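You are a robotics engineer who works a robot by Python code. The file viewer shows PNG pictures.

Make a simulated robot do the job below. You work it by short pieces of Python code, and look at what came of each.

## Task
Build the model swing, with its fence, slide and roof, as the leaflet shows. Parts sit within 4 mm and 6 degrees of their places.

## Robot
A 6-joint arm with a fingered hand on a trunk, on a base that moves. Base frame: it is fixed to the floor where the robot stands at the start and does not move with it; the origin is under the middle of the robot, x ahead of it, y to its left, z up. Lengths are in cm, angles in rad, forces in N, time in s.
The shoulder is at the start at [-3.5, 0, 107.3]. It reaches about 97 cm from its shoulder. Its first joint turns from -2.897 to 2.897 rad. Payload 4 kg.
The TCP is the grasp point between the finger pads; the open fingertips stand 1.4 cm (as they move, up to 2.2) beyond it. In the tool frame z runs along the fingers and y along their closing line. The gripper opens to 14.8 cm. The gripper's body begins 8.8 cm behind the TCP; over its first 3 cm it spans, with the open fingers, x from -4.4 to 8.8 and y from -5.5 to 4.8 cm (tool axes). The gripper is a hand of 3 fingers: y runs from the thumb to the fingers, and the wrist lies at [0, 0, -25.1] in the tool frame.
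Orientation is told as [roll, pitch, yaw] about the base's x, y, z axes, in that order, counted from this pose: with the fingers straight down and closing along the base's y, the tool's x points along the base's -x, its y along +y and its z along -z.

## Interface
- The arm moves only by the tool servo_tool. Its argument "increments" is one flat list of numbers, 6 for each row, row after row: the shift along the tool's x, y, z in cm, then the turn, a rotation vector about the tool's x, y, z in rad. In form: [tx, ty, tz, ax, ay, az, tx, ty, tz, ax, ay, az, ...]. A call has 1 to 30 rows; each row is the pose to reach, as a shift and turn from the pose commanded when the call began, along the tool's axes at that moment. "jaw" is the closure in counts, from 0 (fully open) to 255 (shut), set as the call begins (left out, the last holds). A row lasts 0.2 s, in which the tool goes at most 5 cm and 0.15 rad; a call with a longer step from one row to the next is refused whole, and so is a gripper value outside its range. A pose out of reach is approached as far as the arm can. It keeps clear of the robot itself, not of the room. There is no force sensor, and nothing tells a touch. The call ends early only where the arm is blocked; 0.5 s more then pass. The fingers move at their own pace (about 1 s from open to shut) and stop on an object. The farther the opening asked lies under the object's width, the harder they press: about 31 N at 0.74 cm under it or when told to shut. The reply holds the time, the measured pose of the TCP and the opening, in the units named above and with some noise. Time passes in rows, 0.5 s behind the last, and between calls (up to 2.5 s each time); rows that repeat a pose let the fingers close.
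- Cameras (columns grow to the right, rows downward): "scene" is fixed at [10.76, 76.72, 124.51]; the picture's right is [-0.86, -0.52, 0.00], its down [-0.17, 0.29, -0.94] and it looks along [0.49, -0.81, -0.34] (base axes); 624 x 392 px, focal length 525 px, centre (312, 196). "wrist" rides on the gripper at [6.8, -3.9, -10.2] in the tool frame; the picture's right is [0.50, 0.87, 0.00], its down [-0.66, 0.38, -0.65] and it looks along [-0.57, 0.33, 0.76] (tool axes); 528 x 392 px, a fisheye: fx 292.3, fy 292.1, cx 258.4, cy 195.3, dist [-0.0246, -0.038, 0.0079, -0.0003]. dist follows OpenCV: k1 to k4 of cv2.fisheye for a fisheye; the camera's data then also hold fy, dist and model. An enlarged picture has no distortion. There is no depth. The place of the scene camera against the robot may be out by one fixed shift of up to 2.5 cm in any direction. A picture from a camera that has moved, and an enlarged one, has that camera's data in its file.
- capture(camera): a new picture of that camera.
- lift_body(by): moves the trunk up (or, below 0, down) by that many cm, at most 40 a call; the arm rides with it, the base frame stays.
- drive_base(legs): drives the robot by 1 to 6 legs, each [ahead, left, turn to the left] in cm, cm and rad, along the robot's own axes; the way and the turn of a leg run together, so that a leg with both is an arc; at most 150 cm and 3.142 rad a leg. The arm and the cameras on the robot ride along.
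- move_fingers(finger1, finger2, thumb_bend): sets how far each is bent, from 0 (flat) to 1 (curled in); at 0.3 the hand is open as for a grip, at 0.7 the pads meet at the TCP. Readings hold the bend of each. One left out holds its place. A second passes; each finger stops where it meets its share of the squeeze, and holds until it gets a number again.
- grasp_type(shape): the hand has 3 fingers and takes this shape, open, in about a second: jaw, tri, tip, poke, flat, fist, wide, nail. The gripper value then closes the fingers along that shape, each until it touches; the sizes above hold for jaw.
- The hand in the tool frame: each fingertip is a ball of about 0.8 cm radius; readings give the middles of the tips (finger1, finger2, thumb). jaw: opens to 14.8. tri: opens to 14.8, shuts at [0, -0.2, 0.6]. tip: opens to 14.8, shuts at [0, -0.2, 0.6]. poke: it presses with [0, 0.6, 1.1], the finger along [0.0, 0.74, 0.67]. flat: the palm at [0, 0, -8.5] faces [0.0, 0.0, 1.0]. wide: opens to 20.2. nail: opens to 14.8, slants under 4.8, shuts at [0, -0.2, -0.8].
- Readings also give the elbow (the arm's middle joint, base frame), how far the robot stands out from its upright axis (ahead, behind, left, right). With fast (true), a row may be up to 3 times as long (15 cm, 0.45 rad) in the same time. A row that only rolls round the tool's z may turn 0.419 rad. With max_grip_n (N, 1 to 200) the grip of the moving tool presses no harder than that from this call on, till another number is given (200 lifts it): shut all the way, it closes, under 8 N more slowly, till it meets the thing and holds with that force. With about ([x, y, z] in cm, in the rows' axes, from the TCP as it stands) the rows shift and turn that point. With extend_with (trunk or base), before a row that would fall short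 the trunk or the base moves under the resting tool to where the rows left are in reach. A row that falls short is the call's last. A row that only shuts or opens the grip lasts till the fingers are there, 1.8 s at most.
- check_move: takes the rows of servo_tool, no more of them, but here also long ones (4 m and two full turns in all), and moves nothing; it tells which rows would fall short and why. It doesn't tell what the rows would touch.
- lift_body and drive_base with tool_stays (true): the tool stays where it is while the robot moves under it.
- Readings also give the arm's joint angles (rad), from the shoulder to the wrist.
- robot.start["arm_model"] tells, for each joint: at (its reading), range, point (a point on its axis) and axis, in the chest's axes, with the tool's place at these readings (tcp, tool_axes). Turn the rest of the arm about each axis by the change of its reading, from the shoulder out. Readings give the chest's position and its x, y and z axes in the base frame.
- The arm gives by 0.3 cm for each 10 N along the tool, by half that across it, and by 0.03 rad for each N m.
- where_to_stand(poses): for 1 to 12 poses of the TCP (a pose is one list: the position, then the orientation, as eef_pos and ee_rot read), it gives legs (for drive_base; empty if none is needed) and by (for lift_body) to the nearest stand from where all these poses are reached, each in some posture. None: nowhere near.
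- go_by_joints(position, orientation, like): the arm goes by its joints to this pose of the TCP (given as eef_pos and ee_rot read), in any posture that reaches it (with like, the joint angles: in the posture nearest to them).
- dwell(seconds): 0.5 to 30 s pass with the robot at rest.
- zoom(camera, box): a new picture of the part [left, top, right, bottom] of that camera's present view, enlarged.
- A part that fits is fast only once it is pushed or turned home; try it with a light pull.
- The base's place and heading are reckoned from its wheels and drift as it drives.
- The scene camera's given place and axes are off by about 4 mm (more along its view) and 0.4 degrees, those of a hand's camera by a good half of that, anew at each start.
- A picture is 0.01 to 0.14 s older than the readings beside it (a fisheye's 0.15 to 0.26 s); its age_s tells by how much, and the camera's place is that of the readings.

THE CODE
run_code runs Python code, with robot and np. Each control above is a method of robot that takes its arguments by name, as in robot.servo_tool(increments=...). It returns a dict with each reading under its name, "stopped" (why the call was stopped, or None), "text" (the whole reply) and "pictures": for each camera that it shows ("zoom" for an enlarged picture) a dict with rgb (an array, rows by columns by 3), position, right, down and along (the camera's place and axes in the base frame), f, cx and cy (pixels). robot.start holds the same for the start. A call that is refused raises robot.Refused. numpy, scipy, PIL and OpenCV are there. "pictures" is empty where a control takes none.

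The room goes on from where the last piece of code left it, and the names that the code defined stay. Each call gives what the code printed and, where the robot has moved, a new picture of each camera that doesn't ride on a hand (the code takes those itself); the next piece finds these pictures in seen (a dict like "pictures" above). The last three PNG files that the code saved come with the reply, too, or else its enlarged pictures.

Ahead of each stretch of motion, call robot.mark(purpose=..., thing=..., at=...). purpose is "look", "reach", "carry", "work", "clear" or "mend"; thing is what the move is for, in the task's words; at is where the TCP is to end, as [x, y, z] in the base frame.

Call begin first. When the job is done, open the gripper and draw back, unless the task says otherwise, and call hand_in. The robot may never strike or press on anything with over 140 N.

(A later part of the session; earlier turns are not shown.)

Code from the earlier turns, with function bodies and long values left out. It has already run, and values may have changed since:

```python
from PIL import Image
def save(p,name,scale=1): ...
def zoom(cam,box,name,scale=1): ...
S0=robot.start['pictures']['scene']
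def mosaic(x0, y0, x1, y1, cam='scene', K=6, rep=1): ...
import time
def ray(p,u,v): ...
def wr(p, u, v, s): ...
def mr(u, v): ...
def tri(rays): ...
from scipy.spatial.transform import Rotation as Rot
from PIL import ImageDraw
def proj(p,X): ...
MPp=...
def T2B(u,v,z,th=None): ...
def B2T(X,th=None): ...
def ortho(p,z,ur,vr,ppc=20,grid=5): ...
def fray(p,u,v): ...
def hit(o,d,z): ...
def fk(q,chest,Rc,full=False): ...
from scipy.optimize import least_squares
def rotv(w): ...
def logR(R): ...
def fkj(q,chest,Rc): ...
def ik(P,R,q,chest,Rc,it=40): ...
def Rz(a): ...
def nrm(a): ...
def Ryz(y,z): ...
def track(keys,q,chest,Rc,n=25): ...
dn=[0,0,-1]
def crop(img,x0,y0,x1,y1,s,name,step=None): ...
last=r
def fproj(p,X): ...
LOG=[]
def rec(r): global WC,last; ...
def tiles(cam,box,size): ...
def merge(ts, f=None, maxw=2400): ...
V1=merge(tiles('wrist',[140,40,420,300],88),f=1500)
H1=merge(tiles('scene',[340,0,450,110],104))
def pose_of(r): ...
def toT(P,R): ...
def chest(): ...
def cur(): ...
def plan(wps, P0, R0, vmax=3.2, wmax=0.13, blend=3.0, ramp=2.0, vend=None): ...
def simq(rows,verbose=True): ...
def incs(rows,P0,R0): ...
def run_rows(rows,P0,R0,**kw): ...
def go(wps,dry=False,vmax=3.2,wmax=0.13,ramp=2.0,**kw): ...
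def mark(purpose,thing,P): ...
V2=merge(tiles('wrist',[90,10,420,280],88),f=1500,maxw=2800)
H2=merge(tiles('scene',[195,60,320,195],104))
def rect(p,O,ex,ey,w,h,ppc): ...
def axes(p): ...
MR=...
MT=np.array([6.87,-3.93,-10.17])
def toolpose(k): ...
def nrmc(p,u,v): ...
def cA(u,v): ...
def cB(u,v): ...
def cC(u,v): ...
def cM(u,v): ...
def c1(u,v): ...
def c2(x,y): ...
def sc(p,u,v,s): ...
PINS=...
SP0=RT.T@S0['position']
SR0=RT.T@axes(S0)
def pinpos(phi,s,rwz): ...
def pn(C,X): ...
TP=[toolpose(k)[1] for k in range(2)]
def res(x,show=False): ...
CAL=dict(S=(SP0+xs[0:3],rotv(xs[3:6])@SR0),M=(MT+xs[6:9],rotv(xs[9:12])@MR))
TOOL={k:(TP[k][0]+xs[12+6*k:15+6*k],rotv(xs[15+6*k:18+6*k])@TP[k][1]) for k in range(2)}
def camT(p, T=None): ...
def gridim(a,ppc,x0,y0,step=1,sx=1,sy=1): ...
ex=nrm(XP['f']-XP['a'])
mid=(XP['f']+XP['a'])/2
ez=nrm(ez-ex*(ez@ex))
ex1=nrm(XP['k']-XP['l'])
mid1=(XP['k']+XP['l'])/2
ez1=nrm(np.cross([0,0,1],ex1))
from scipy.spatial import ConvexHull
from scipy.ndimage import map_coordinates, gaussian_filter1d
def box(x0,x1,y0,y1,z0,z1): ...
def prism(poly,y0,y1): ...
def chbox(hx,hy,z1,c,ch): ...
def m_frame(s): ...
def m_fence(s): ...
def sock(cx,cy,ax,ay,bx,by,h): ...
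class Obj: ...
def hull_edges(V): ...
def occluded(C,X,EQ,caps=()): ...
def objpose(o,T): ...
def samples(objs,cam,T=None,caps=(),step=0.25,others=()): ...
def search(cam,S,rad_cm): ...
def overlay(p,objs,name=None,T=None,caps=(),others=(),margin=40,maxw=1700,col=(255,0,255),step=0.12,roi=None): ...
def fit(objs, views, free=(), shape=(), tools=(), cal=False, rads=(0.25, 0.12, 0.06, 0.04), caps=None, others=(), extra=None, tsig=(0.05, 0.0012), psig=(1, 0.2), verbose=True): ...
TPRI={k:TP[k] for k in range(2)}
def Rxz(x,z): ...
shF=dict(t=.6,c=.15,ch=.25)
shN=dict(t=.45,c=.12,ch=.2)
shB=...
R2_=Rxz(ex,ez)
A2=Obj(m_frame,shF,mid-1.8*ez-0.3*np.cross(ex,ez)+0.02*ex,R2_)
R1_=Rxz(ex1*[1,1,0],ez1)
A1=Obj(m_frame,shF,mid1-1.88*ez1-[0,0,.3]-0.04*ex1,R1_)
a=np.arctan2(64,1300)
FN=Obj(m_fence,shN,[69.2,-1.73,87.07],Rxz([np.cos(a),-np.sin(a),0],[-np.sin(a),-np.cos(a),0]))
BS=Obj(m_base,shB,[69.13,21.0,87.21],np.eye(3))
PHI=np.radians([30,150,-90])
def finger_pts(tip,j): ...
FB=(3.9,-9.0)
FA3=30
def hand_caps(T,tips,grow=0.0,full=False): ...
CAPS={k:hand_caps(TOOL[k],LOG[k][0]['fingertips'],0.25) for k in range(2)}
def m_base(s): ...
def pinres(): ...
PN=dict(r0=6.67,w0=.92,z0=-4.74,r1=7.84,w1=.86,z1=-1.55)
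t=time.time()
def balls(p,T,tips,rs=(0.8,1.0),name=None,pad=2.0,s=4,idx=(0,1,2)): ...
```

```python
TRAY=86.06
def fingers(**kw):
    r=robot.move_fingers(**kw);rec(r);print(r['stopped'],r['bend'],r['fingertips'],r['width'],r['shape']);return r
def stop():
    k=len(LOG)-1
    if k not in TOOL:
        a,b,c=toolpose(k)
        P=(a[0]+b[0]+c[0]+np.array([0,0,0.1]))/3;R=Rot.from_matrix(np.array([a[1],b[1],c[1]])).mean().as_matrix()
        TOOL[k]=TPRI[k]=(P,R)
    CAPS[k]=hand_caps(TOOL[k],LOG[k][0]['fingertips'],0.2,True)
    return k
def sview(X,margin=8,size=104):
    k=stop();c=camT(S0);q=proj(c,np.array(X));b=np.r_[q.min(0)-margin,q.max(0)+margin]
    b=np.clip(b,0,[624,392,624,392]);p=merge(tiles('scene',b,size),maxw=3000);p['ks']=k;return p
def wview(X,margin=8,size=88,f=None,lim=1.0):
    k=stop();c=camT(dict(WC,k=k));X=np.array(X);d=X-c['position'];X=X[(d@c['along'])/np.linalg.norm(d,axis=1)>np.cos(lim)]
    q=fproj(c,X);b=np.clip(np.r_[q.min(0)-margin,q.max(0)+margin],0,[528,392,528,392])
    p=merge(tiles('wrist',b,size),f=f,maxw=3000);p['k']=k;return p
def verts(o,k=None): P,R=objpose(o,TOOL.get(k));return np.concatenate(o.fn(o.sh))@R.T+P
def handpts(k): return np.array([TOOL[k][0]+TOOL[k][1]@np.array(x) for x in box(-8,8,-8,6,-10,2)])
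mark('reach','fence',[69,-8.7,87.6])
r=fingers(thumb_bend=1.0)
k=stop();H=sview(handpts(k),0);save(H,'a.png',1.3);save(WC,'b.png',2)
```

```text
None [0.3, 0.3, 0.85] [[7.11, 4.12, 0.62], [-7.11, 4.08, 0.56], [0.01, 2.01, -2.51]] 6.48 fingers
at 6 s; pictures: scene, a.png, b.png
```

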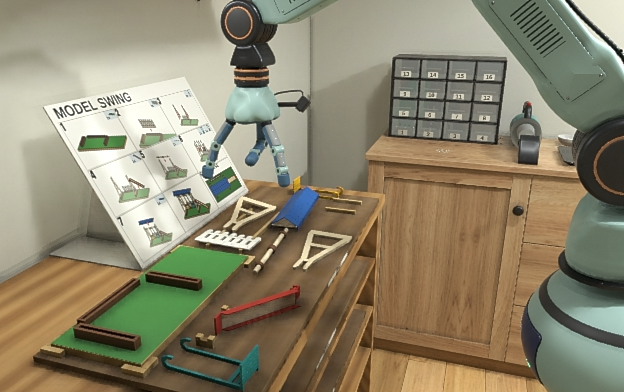

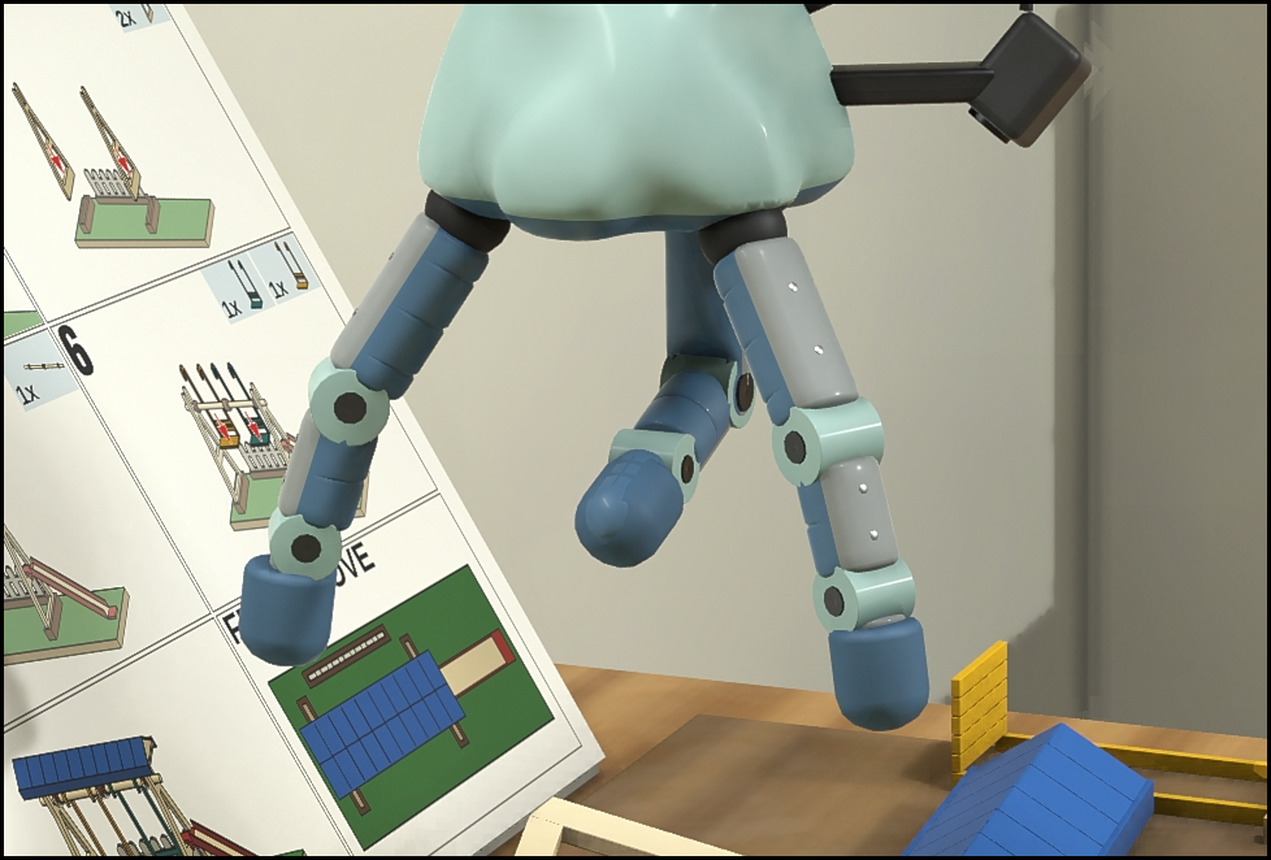

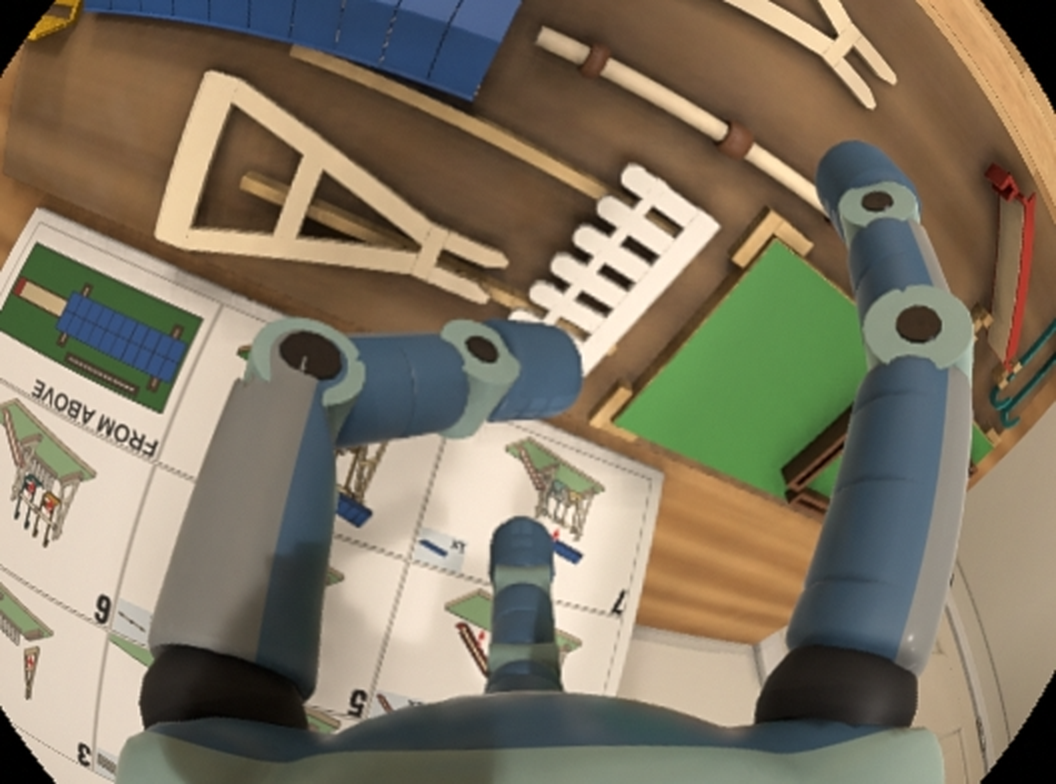

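```python
def lathe(prof,n=20): return np.array([[r*np.cos(a),y,r*np.sin(a)] for y,r in prof for a in (np.arange(n)+.5)*2*np.pi/n])
def m_beam(s):
    o=[lathe([(-s['L'],s['r']),(s['L'],s['r'])])]
    for y,w in((-s['d'],s['w1']),(0,s['w0']),(s['d'],s['w1'])): o.append(lathe([(y-w,s['R']-.2),(y-w+.2,s['R']),(y+w-.2,s['R']),(y+w,s['R']-.2)]))
    return o
shM=dict(L=9.,r=.4,R=.72,d=6.6,w0=.7,w1=.4)
BM=Obj(m_beam,shM,[59.95,-3.2,86.78],Rz(0.065))
overlay(V2,[BM],'a.png',caps=CAPS[1])
fit([BM],[MPp,V1,V2],free=[BM],rads=(0.3,0.15),caps=CAPS)
fit([BM],[MPp,V1,V2],free=[BM],shape=[(shM,k) for k in shM],rads=(0.15,0.1,0.06),caps=CAPS)
overlay(V1,[BM],'b.png');overlay(MPp,[BM],'c.png')
```

```text
fit: [(158, 0.045), (169, 0.055), (107, 0.033)]
 obj [60.13 -3.18 86.84] axes [[0.996, 0.064, 0.057], [-0.065, 0.998, 0.019], [-0.056, -0.023, 0.998]] sd [0.004 0.007 0.006 0.002 0.028 0.001]
fit: [(168, 0.014), (178, 0.014), (120, 0.019)]
 obj [60.25 -3.24 86.86] axes [[0.963, 0.072, -0.259], [-0.074, 0.997, 0.002], [0.258, 0.018, 0.966]] sd [0.004 0.008 0.007 0.008 0.11  0.002]
 shape {'L0': np.float64(9.017), 'r1': np.float64(0.397), 'R2': np.float64(0.764), 'd3': np.float64(6.559), 'w04': np.float64(0.634), 'w15': np.float64(0.414)}
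at 6 s; pictures: a.png, b.png, c.png
```

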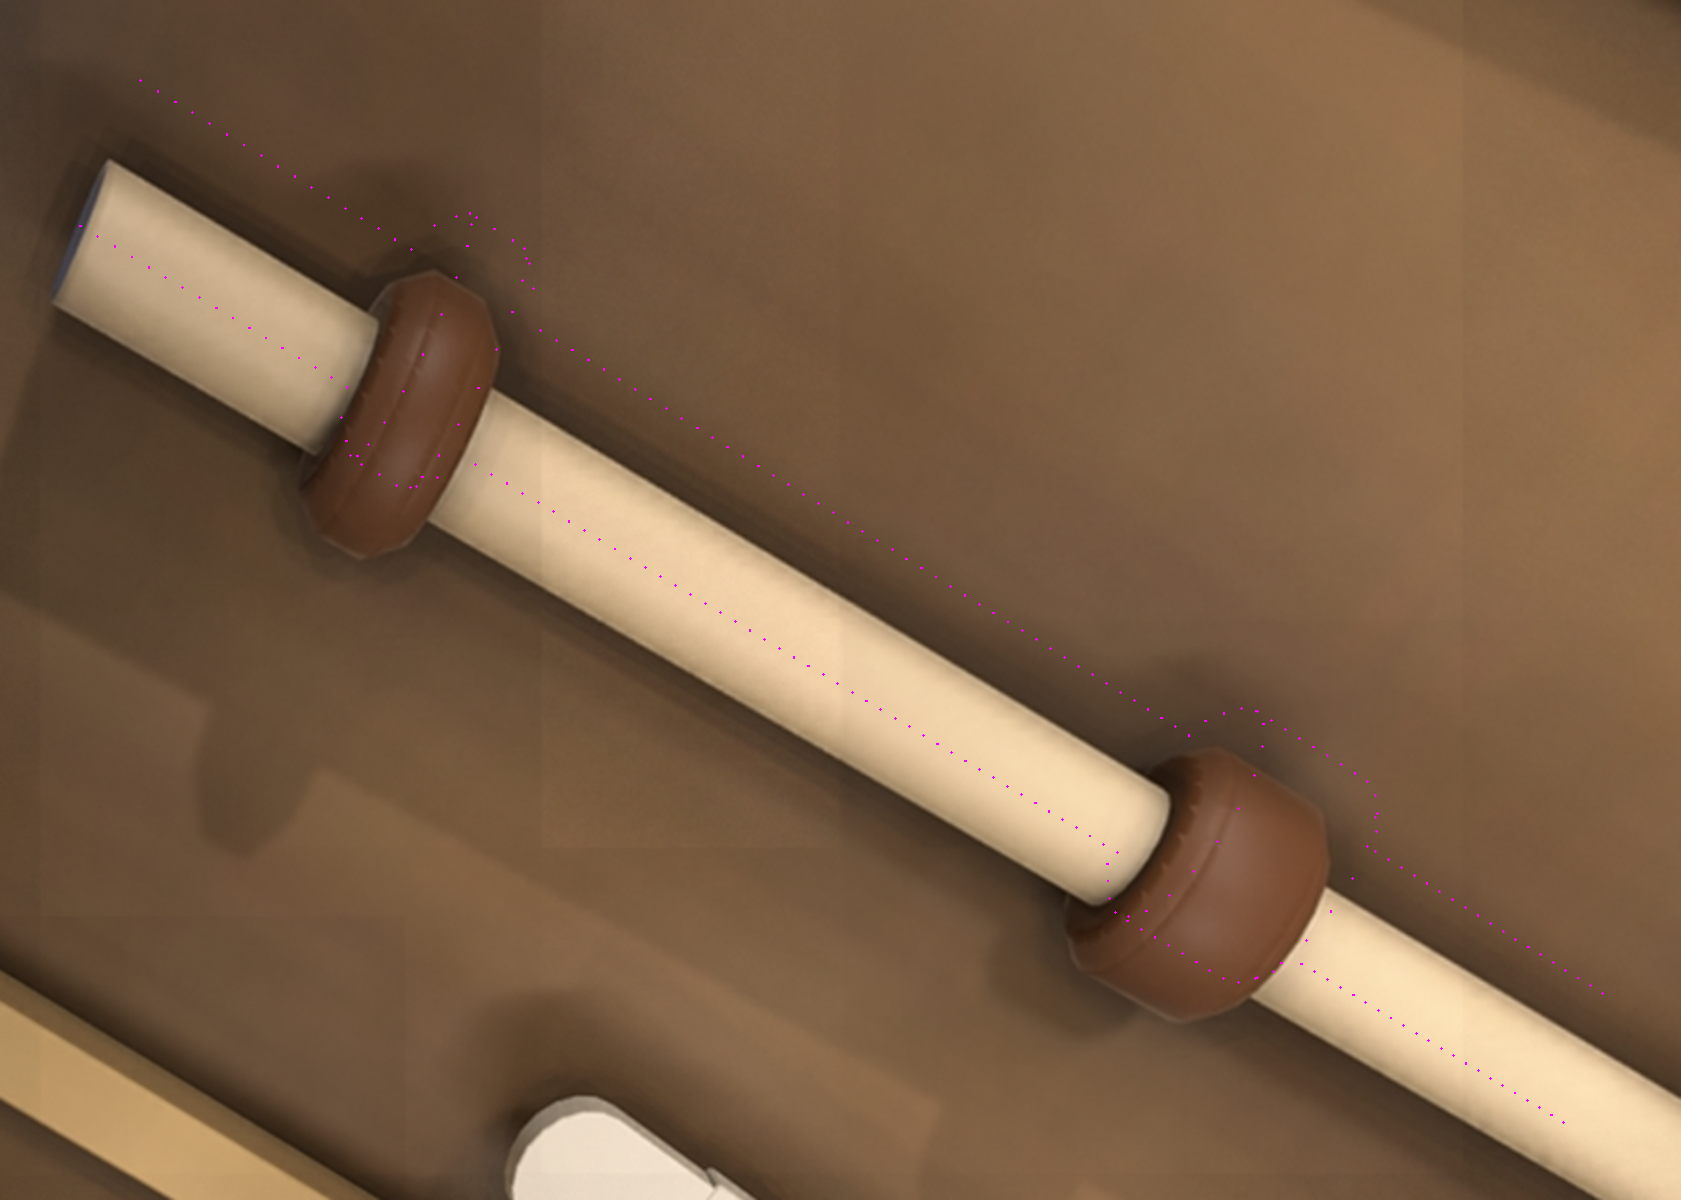

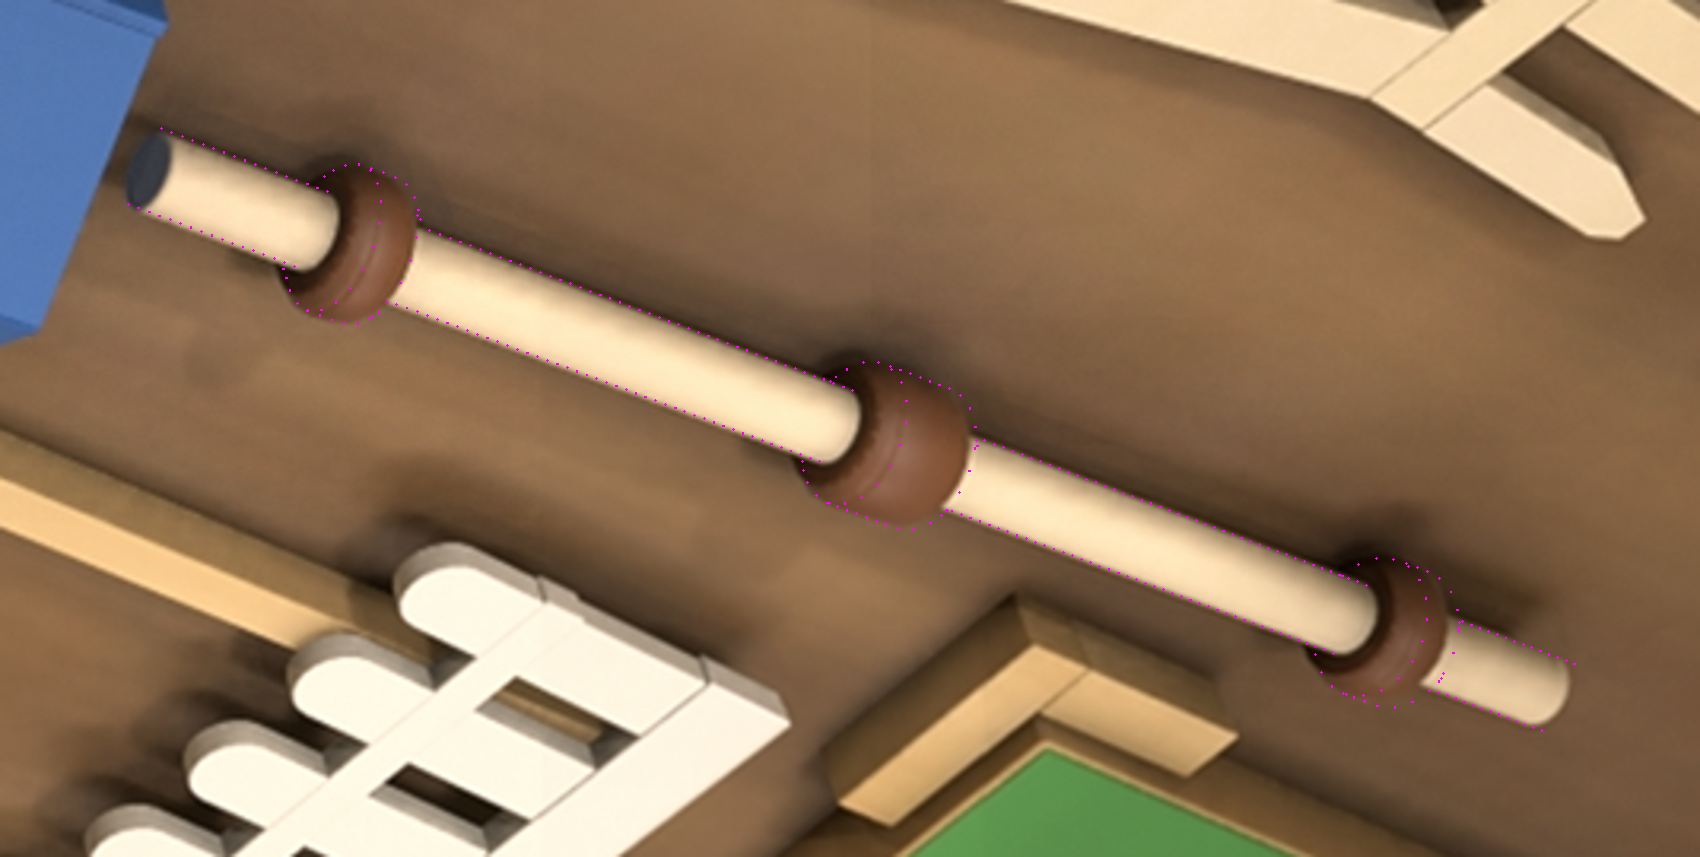

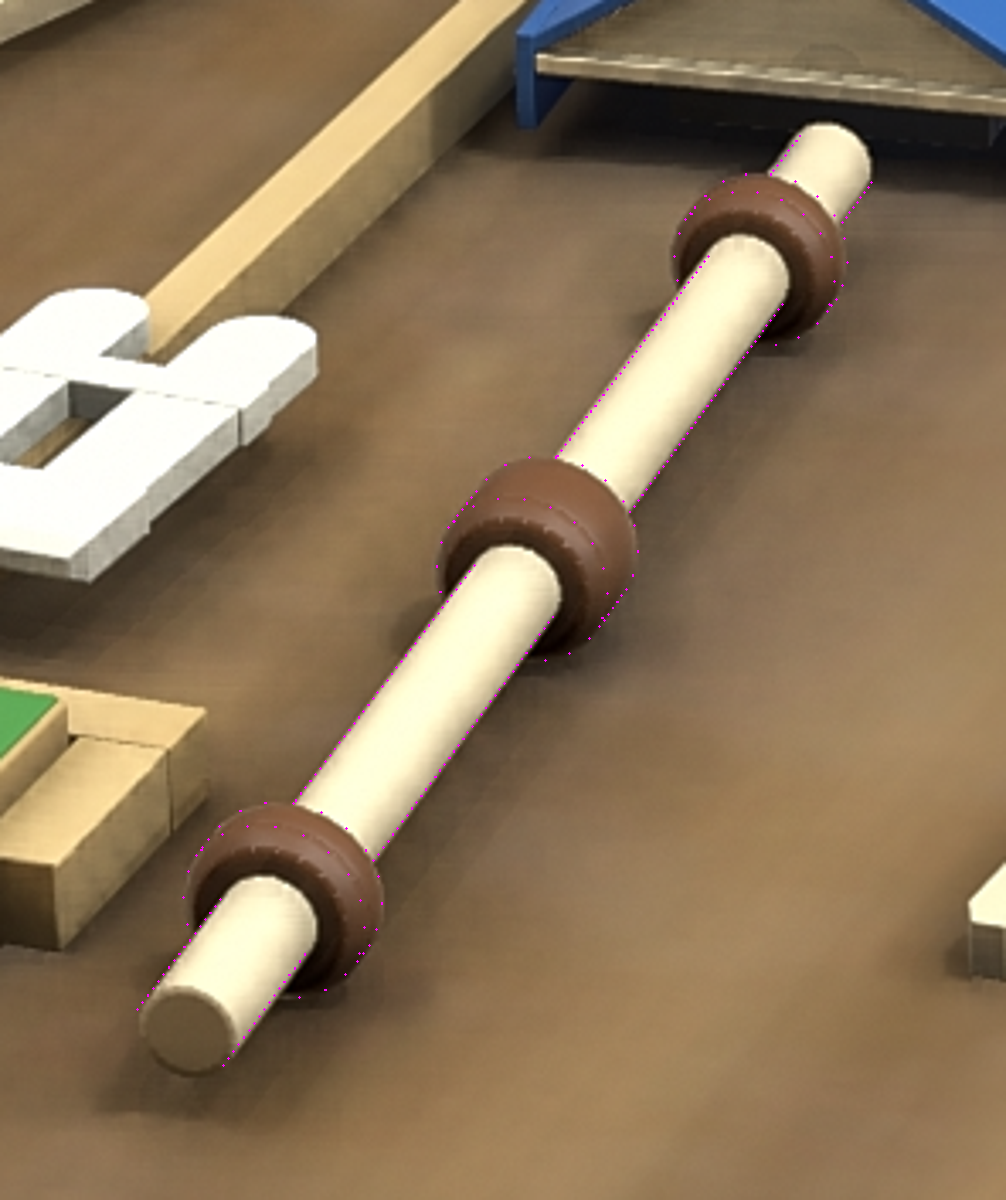

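```python
zf=nrm(FN.R[:,2]*[1,1,0]);xf=nrm(FN.R[:,0]*[1,1,0])
Rg=Ryz(-zf,dn);Cn=FN.P+3.35*FN.R[:,2]
Pg=Cn+3.64*zf+0.15*xf;Pg[2]=87.95
print(Pg)
mark('reach','fence',Pg)
r=go([(Pg+[0,0,3.0],Rg,2.5),(Pg,Rg,1.0)],max_grip_n=10)
print(r['fingertips'])
k=stop()
Ws=wview(np.r_[verts(FN),verts(BS)[:8][[0,4]],verts(BM)[::7]],f=1300);Ss=sview(np.r_[verts(FN),verts(FN)+[0,0,4]],20)
fit([BS,FN,BM,A2],[Ws],tools=[k],rads=(0.2,0.08,0.05),caps=CAPS)
overlay(Ws,[FN,BM],'a.png',caps=CAPS[k]);save(Ss,'b.png',1.5)
```

```text
[68.95315915 -8.70100522 87.95      ]
rows 9 ikerr 0.00 margins [2.81 1.42 1.13 2.85 0.9  1.37] max dq [0.01 0.05 0.02 0.   0.03 0.02] qend [ 0.03  0.64  0.    1.4   0.01  0.94 -1.55]
t 8.5 at [68.9  -8.71 87.94] err [-0.05 -0.01 -0.01] [ 0.002 -0.     0.001] w 7.06 bend [0.3, 0.3, 1.0] chest [7.76, -5.32, 107.79]
[[7.11, 4.12, 0.62], [-7.11, 4.08, 0.56], [0.01, 2.58, -4.08]]
Traceback (most recent call last):
  File "code25", line 11, in <module>
    fit([BS,FN,BM,A2],[Ws],tools=[k],rads=(0.2,0.08,0.05),caps=CAPS)
    ~~~^^^^^^^^^^^^^^^^^^^^^^^^^^^^^^^^^^^^^^^^^^^^^^^^^^^^^^^^^^^^^
  File "code20", line 123, in fit
    so=least_squares(rs,x,x_scale='jac',max_nfev=12);x=so.x
  File "code20", line 121, in rs
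    e=np.concatenate(out);c=rad/3;W=np.concatenate([o[7] for o in obs])
ValueError: need at least one array to concatenate
at 8 s; pictures: scene, 130_zoom.png, 131_zoom.png, 132_zoom.png
```

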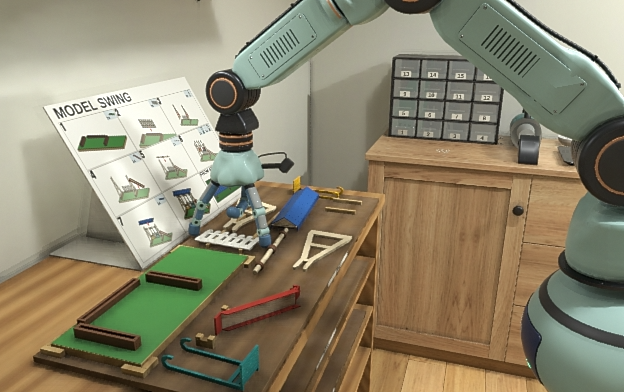

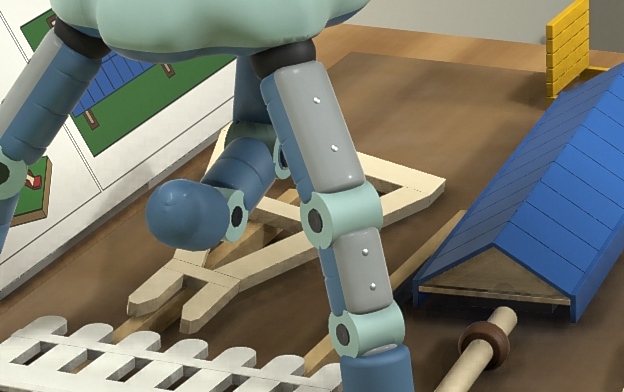

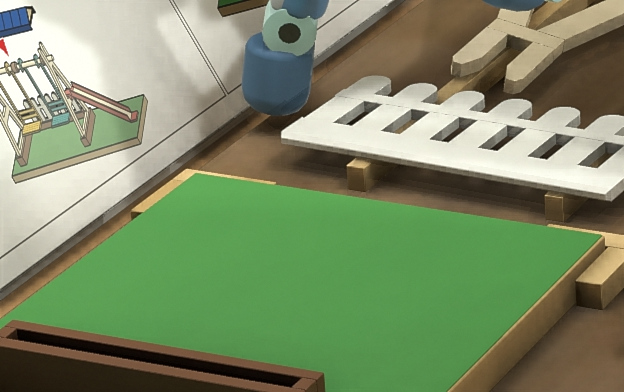

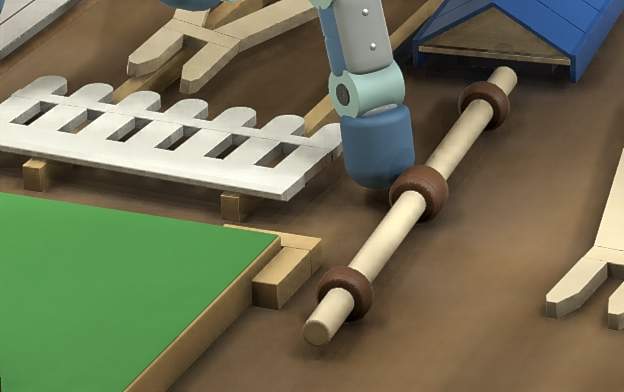

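```python
_occ=occluded
def occluded(C,X,EQ,caps=()):
    return _occ(C,X,EQ,[c for c in caps if np.linalg.norm(c[0]-C)>c[2]+0.3])
fit([BS,FN,BM,A2],[Ws],tools=[k],rads=(0.2,0.08,0.05),caps=CAPS)
overlay(Ws,[FN,BM],'a.png',caps=CAPS[k]);save(Ss,'b.png',1.5)
for tp in last['fingertips']: print((FN.R.T@(TOOL[k][0]+TOOL[k][1]@np.array(tp)-FN.P)).round(2))
a,b,c=toolpose(k);print([((x[0]-TOOL[k][0]).round(2),logR(x[1]@TOOL[k][1].T).round(4)) for x in (a,b,c)])
```

```text
fit: [(808, 0.014)]
 tool 3 [68.79 -8.66 87.98] [-0.13  0.03  0.01] [ 0.0006  0.0007 -0.0045]
[-7.1   0.32  2.81]
[7.12 0.36 2.91]
[-0.    5.01  4.36]
[(array([ 0.11, -0.05, -0.04]), array([-0.0001, -0.0002,  0.0054])), (array([ 0.11, -0.07, -0.02]), array([-0.0017,  0.001 ,  0.0052])), (array([ 0.18,  0.04, -0.08]), array([-0.0001, -0.0028,  0.003 ]))]
at 8 s; pictures: a.png, b.png
```

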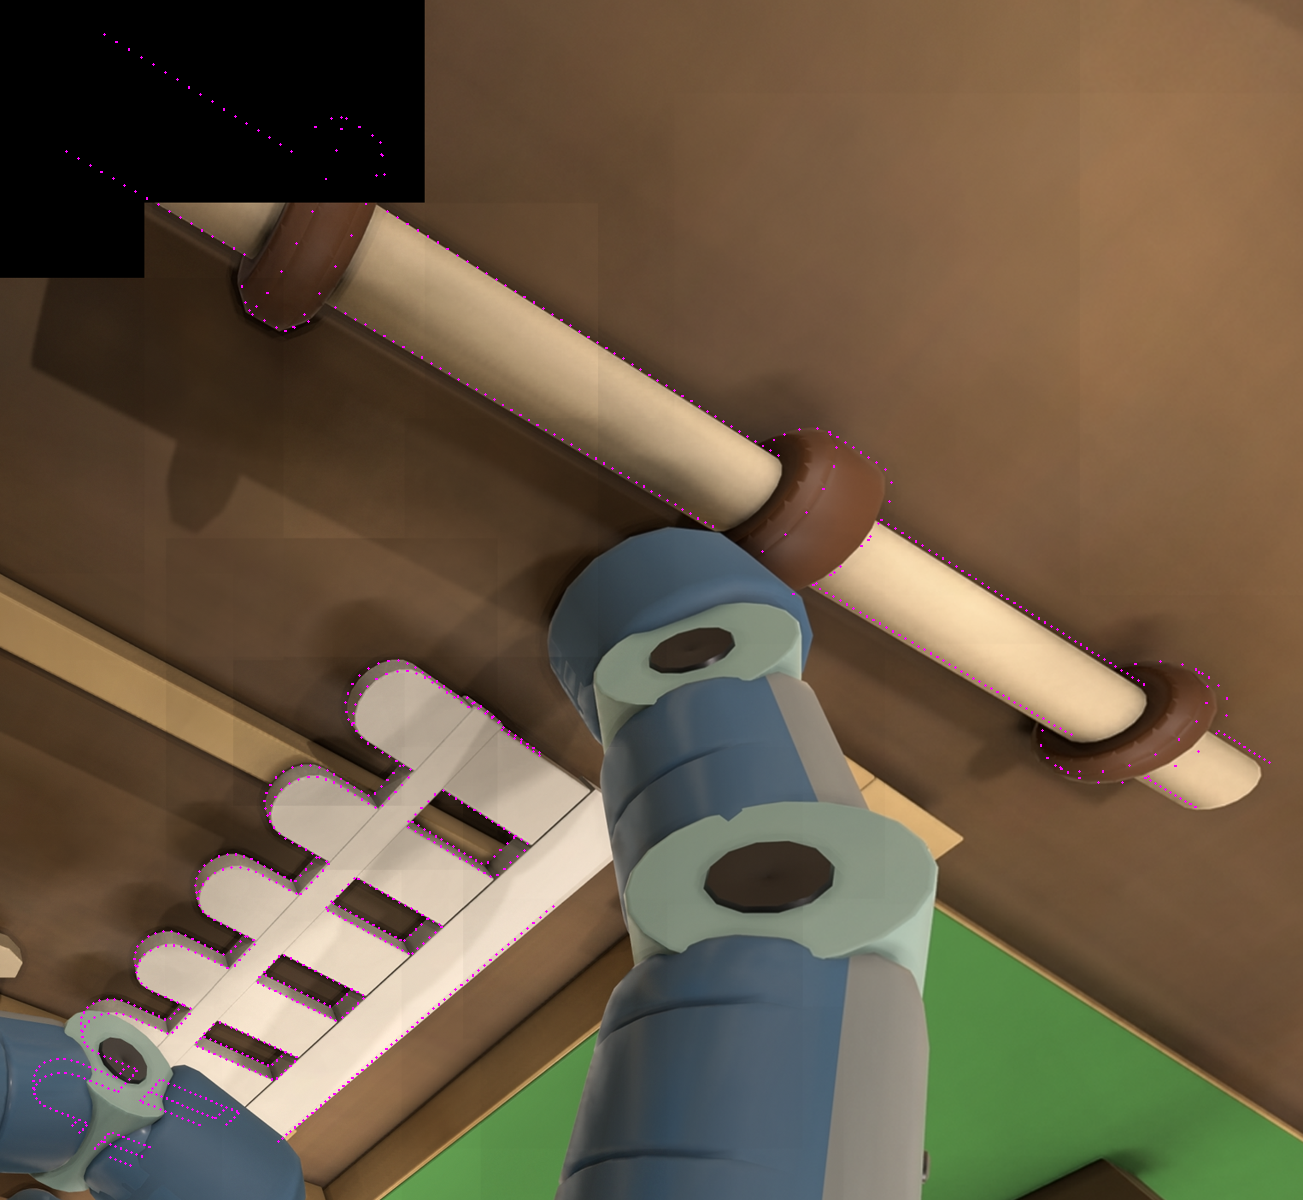

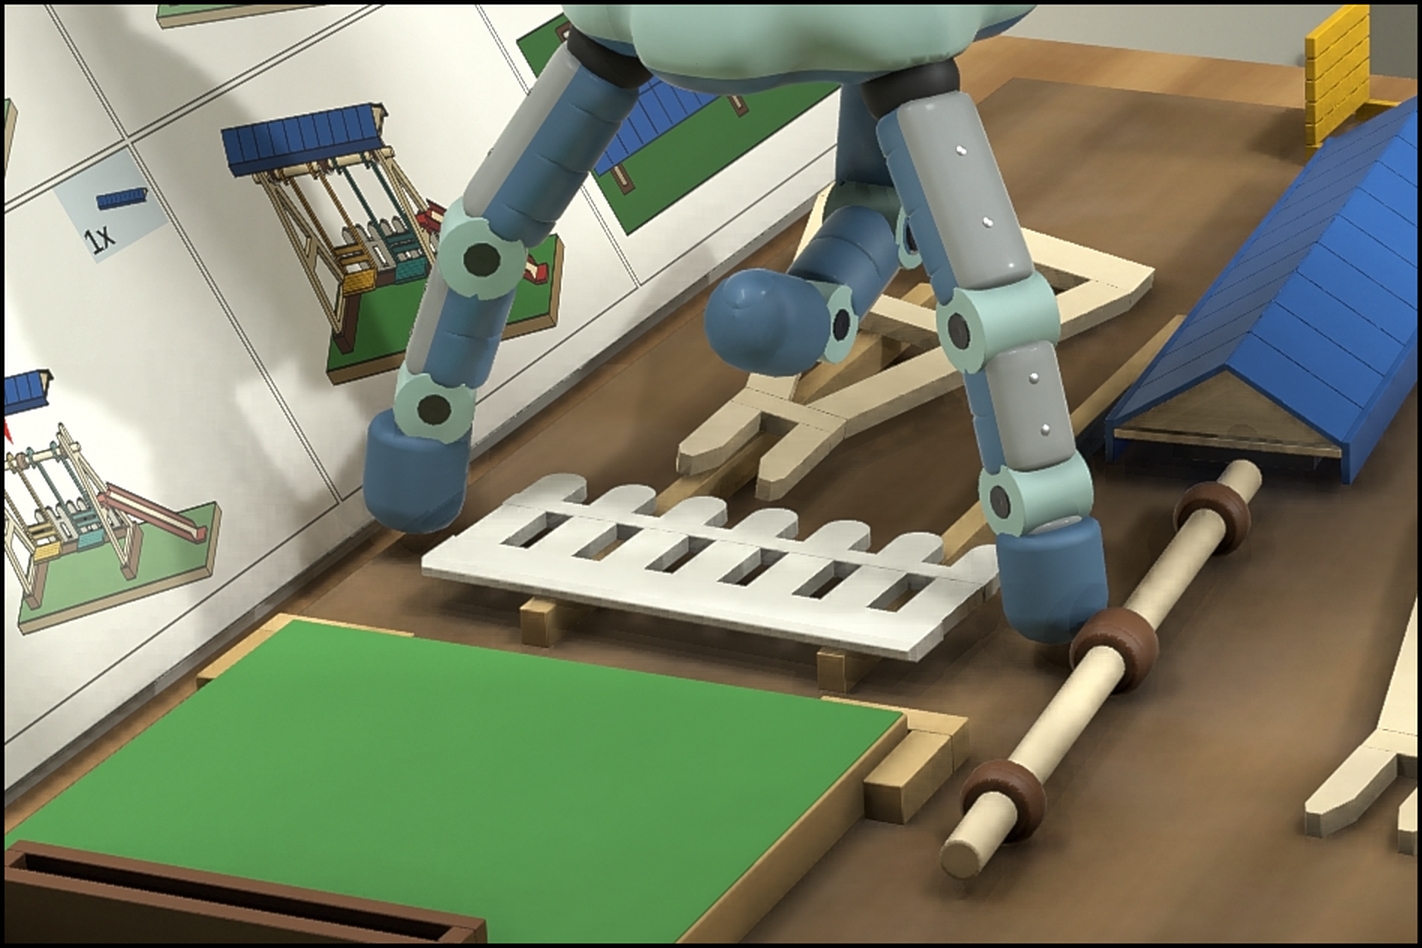

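```python
r=fingers(finger1=0.42,finger2=0.42)
k=stop();TOOL[k]=TOOL[k-1];k=stop()
Ws=wview(np.r_[verts(FN),verts(BS)[:8][[0,4]],verts(BM)[::7]],f=1300);Ss=sview(np.r_[verts(FN),verts(FN)+[0,0,4]],20)
fit([BS,FN,A2],[Ws,(Ss,[FN])],free=[FN],tools=[k],rads=(0.3,0.15,0.06),caps=CAPS)
for tp in last['fingertips']: print((FN.R.T@(TOOL[k][0]+TOOL[k][1]@np.array(tp)-FN.P)).round(2))
overlay(Ws,[FN],'a.png',caps=CAPS[k]);overlay(Ss,[FN],'b.png',caps=CAPS[k],margin=150)
```

```text
None [0.35, 0.35, 1.0] [[6.3, 3.54, 0.71], [-6.31, 3.6, 0.76], [0.06, 2.5, -4.3]] 6.66 fingers
fit: [(645, 0.01), (406, 0.009)]
 obj [69.16 -1.71 87.1 ] axes [[0.999, -0.048, 0.0], [-0.001, -0.006, 1.0], [-0.048, -0.999, -0.006]] sd [0.006 0.007 0.005 0.001 0.001 0.001]
 tool 4 [68.86 -8.64 87.96] [-0.05  0.05 -0.02] [ 0.0015 -0.0002  0.0008]
[-6.27  0.18  3.37]
[6.34 0.13 3.35]
[-0.03  5.2   4.41]
at 10 s; pictures: scene, a.png, b.png
```

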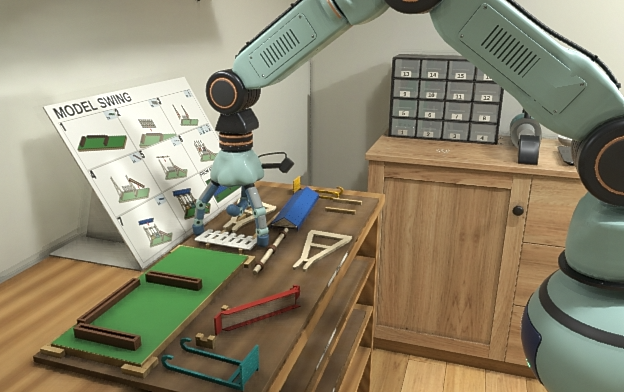

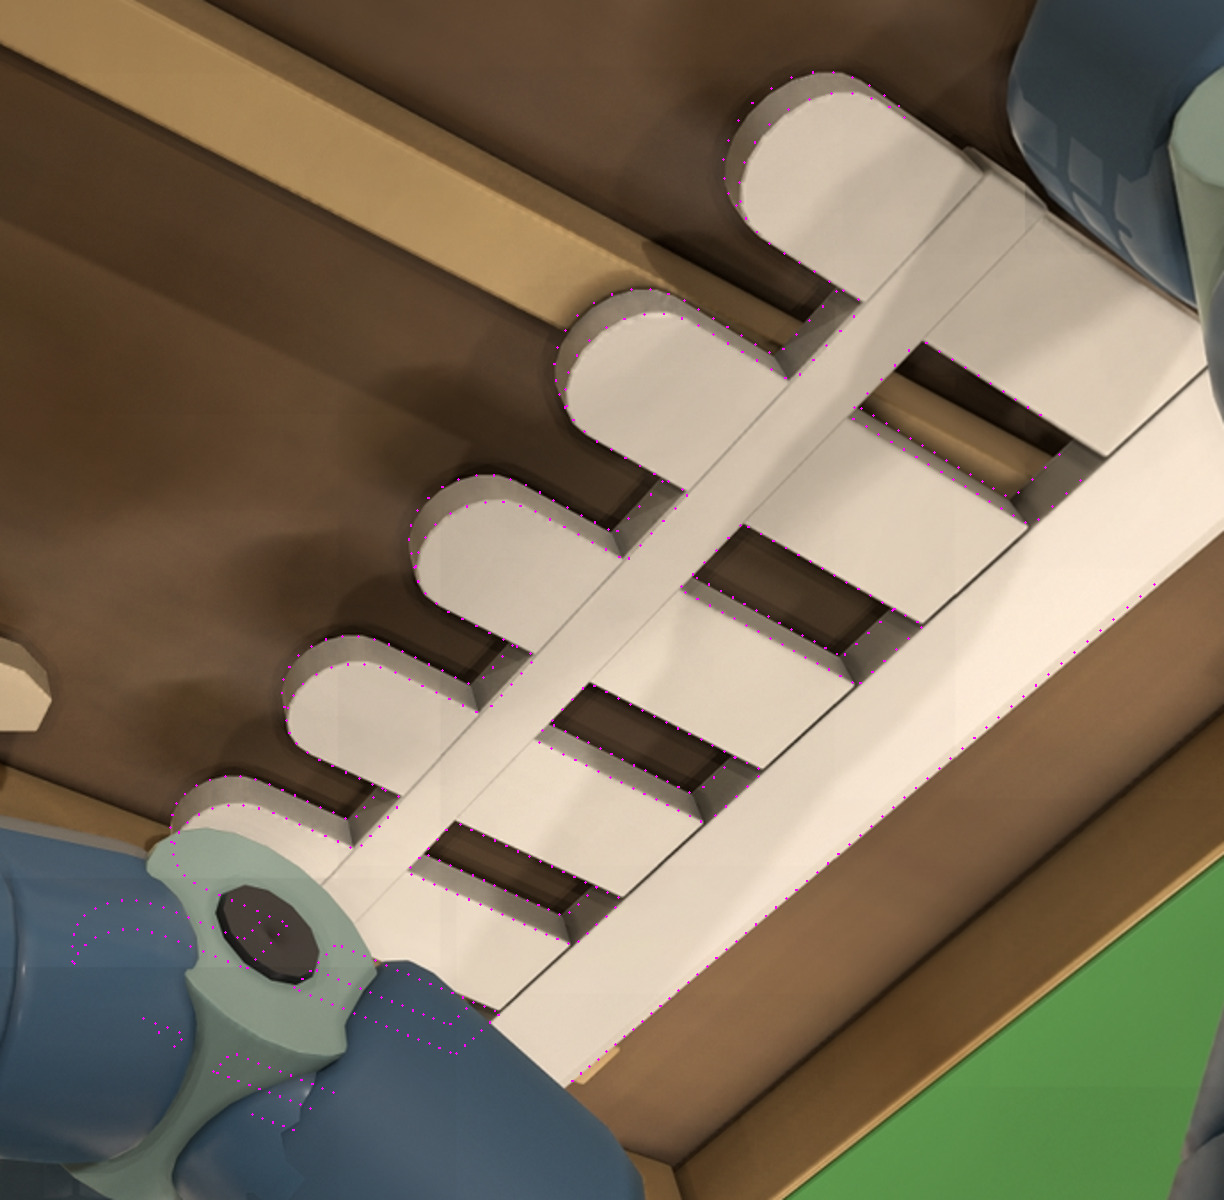

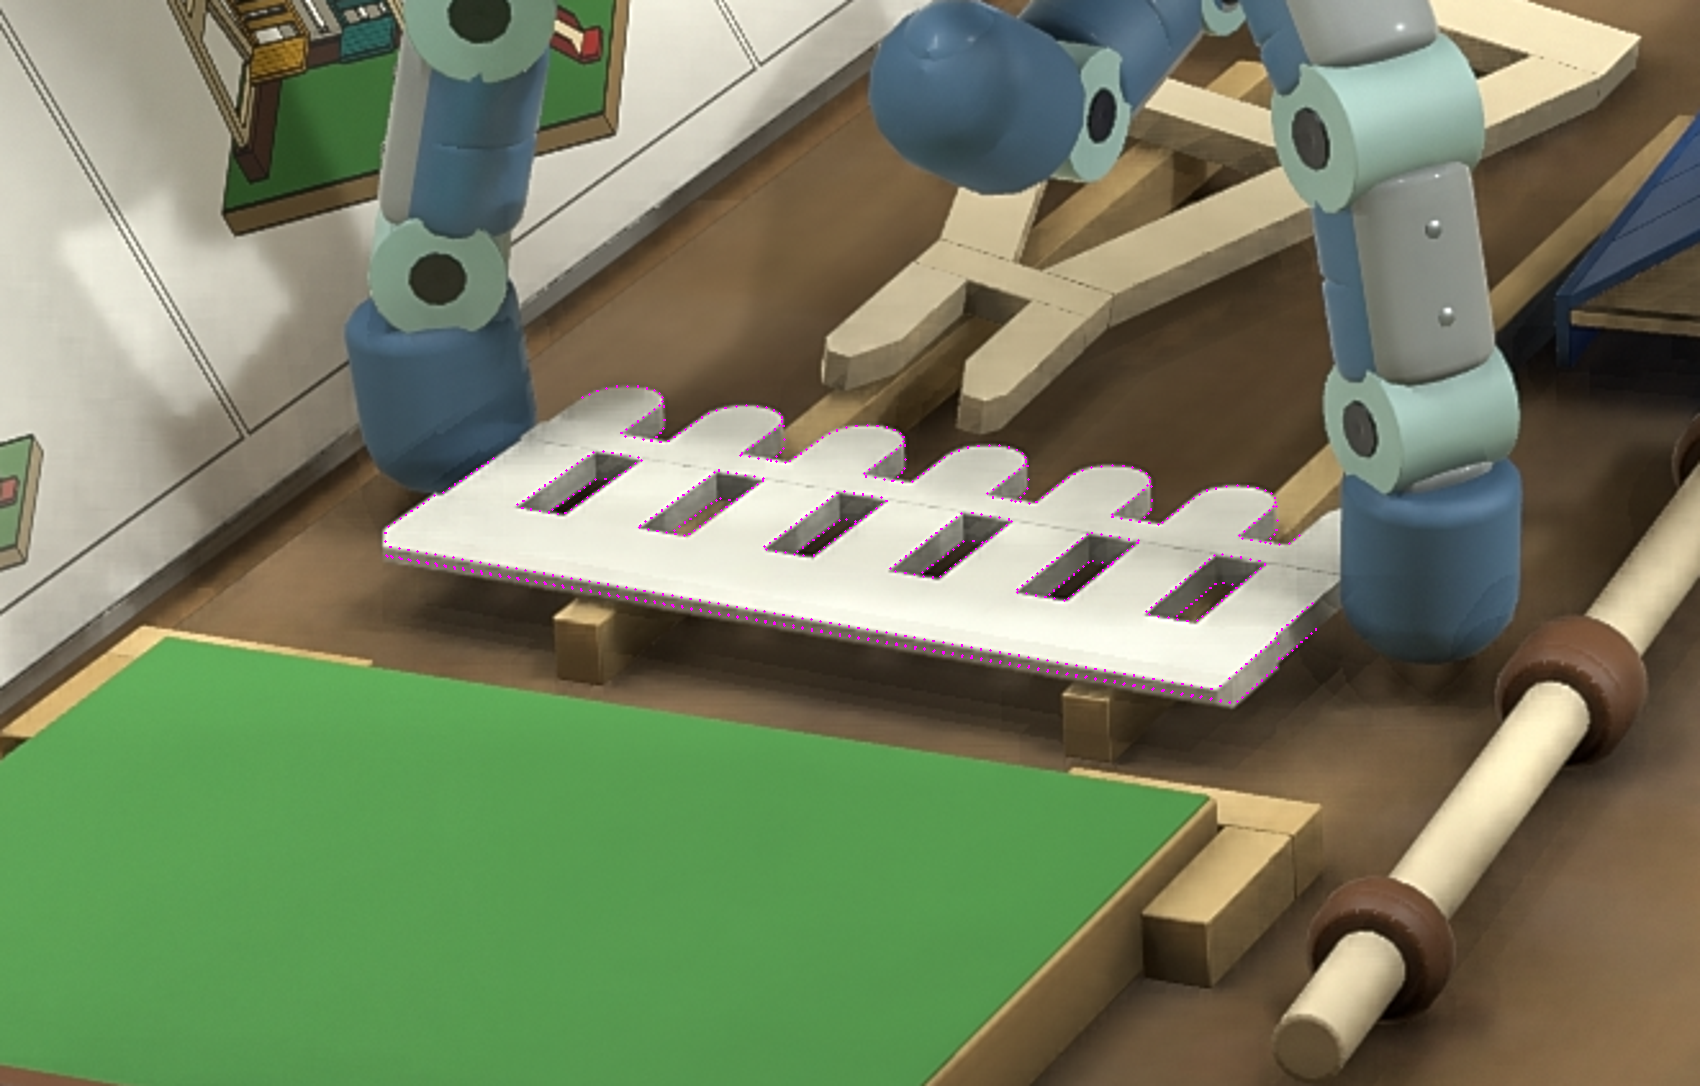

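```python
def attach(o,k):
    T=TOOL[k];o.P=T[1].T@(o.P-T[0]);o.R=T[1].T@o.R;o.hand=True
def detach(o,k):
    o.P,o.R=objpose(o,TOOL[k]);o.hand=False
attach(FN,k);print(FN.P,FN.R.round(3))
PFN=BS.P+BS.R@np.array([shB['fx'],0,0])
mark('carry','fence',PFN+[-0.9,0,7])
P,R=cur()
r=go([(P+[0,0,4],R,1.5)])
k=stop()
Ws=wview(np.r_[verts(FN,k),verts(BS)[:8][[0,4]],verts(BM)[::7]],f=1300);Ss=sview(np.r_[verts(FN,k),verts(FN,k)+[0,0,2]],20)
fit([FN],[Ws,Ss],free=[FN],tools=[k],rads=(0.3,0.15,0.06),caps=CAPS)
overlay(Ss,[FN],'b.png',caps=CAPS[k],margin=150);print(last['fingertips'])
```

```text
[0.04295859 6.93061632 0.88076224] [[-1.     0.    -0.003]
 [ 0.003 -0.003 -1.   ]
 [-0.    -1.     0.003]]
rows 5 ikerr 0.00 margins [2.83 1.42 1.16 2.85 0.99 1.44] max dq [0.   0.02 0.01 0.   0.03 0.  ] qend [ 0.03  0.58  0.    1.38  0.01  1.02 -1.56]
t 11.1 at [68.93 -8.51 91.87] err [ 0.03  0.2  -0.09] [-0.  0. -0.] w 6.5 bend [0.36, 0.36, 1.0] chest [7.75, -5.31, 107.79]
fit: [(195, 0.021), (261, 0.02)]
 obj [0.01 6.9  1.35] axes [[-1.0, 0.015, -0.002], [0.003, 0.079, -0.997], [-0.015, -0.997, -0.079]] sd [0.012 0.016 0.019 0.003 0.002 0.002]
 tool 5 [68.98 -8.6  91.99] [ 0.1  -0.    0.11] [ 0.0004 -0.0003  0.    ]
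[[6.24, 3.33, 0.58], [-6.1, 3.49, 0.67], [0.0, 2.68, -4.41]]
at 11 s; pictures: scene, b.png
```

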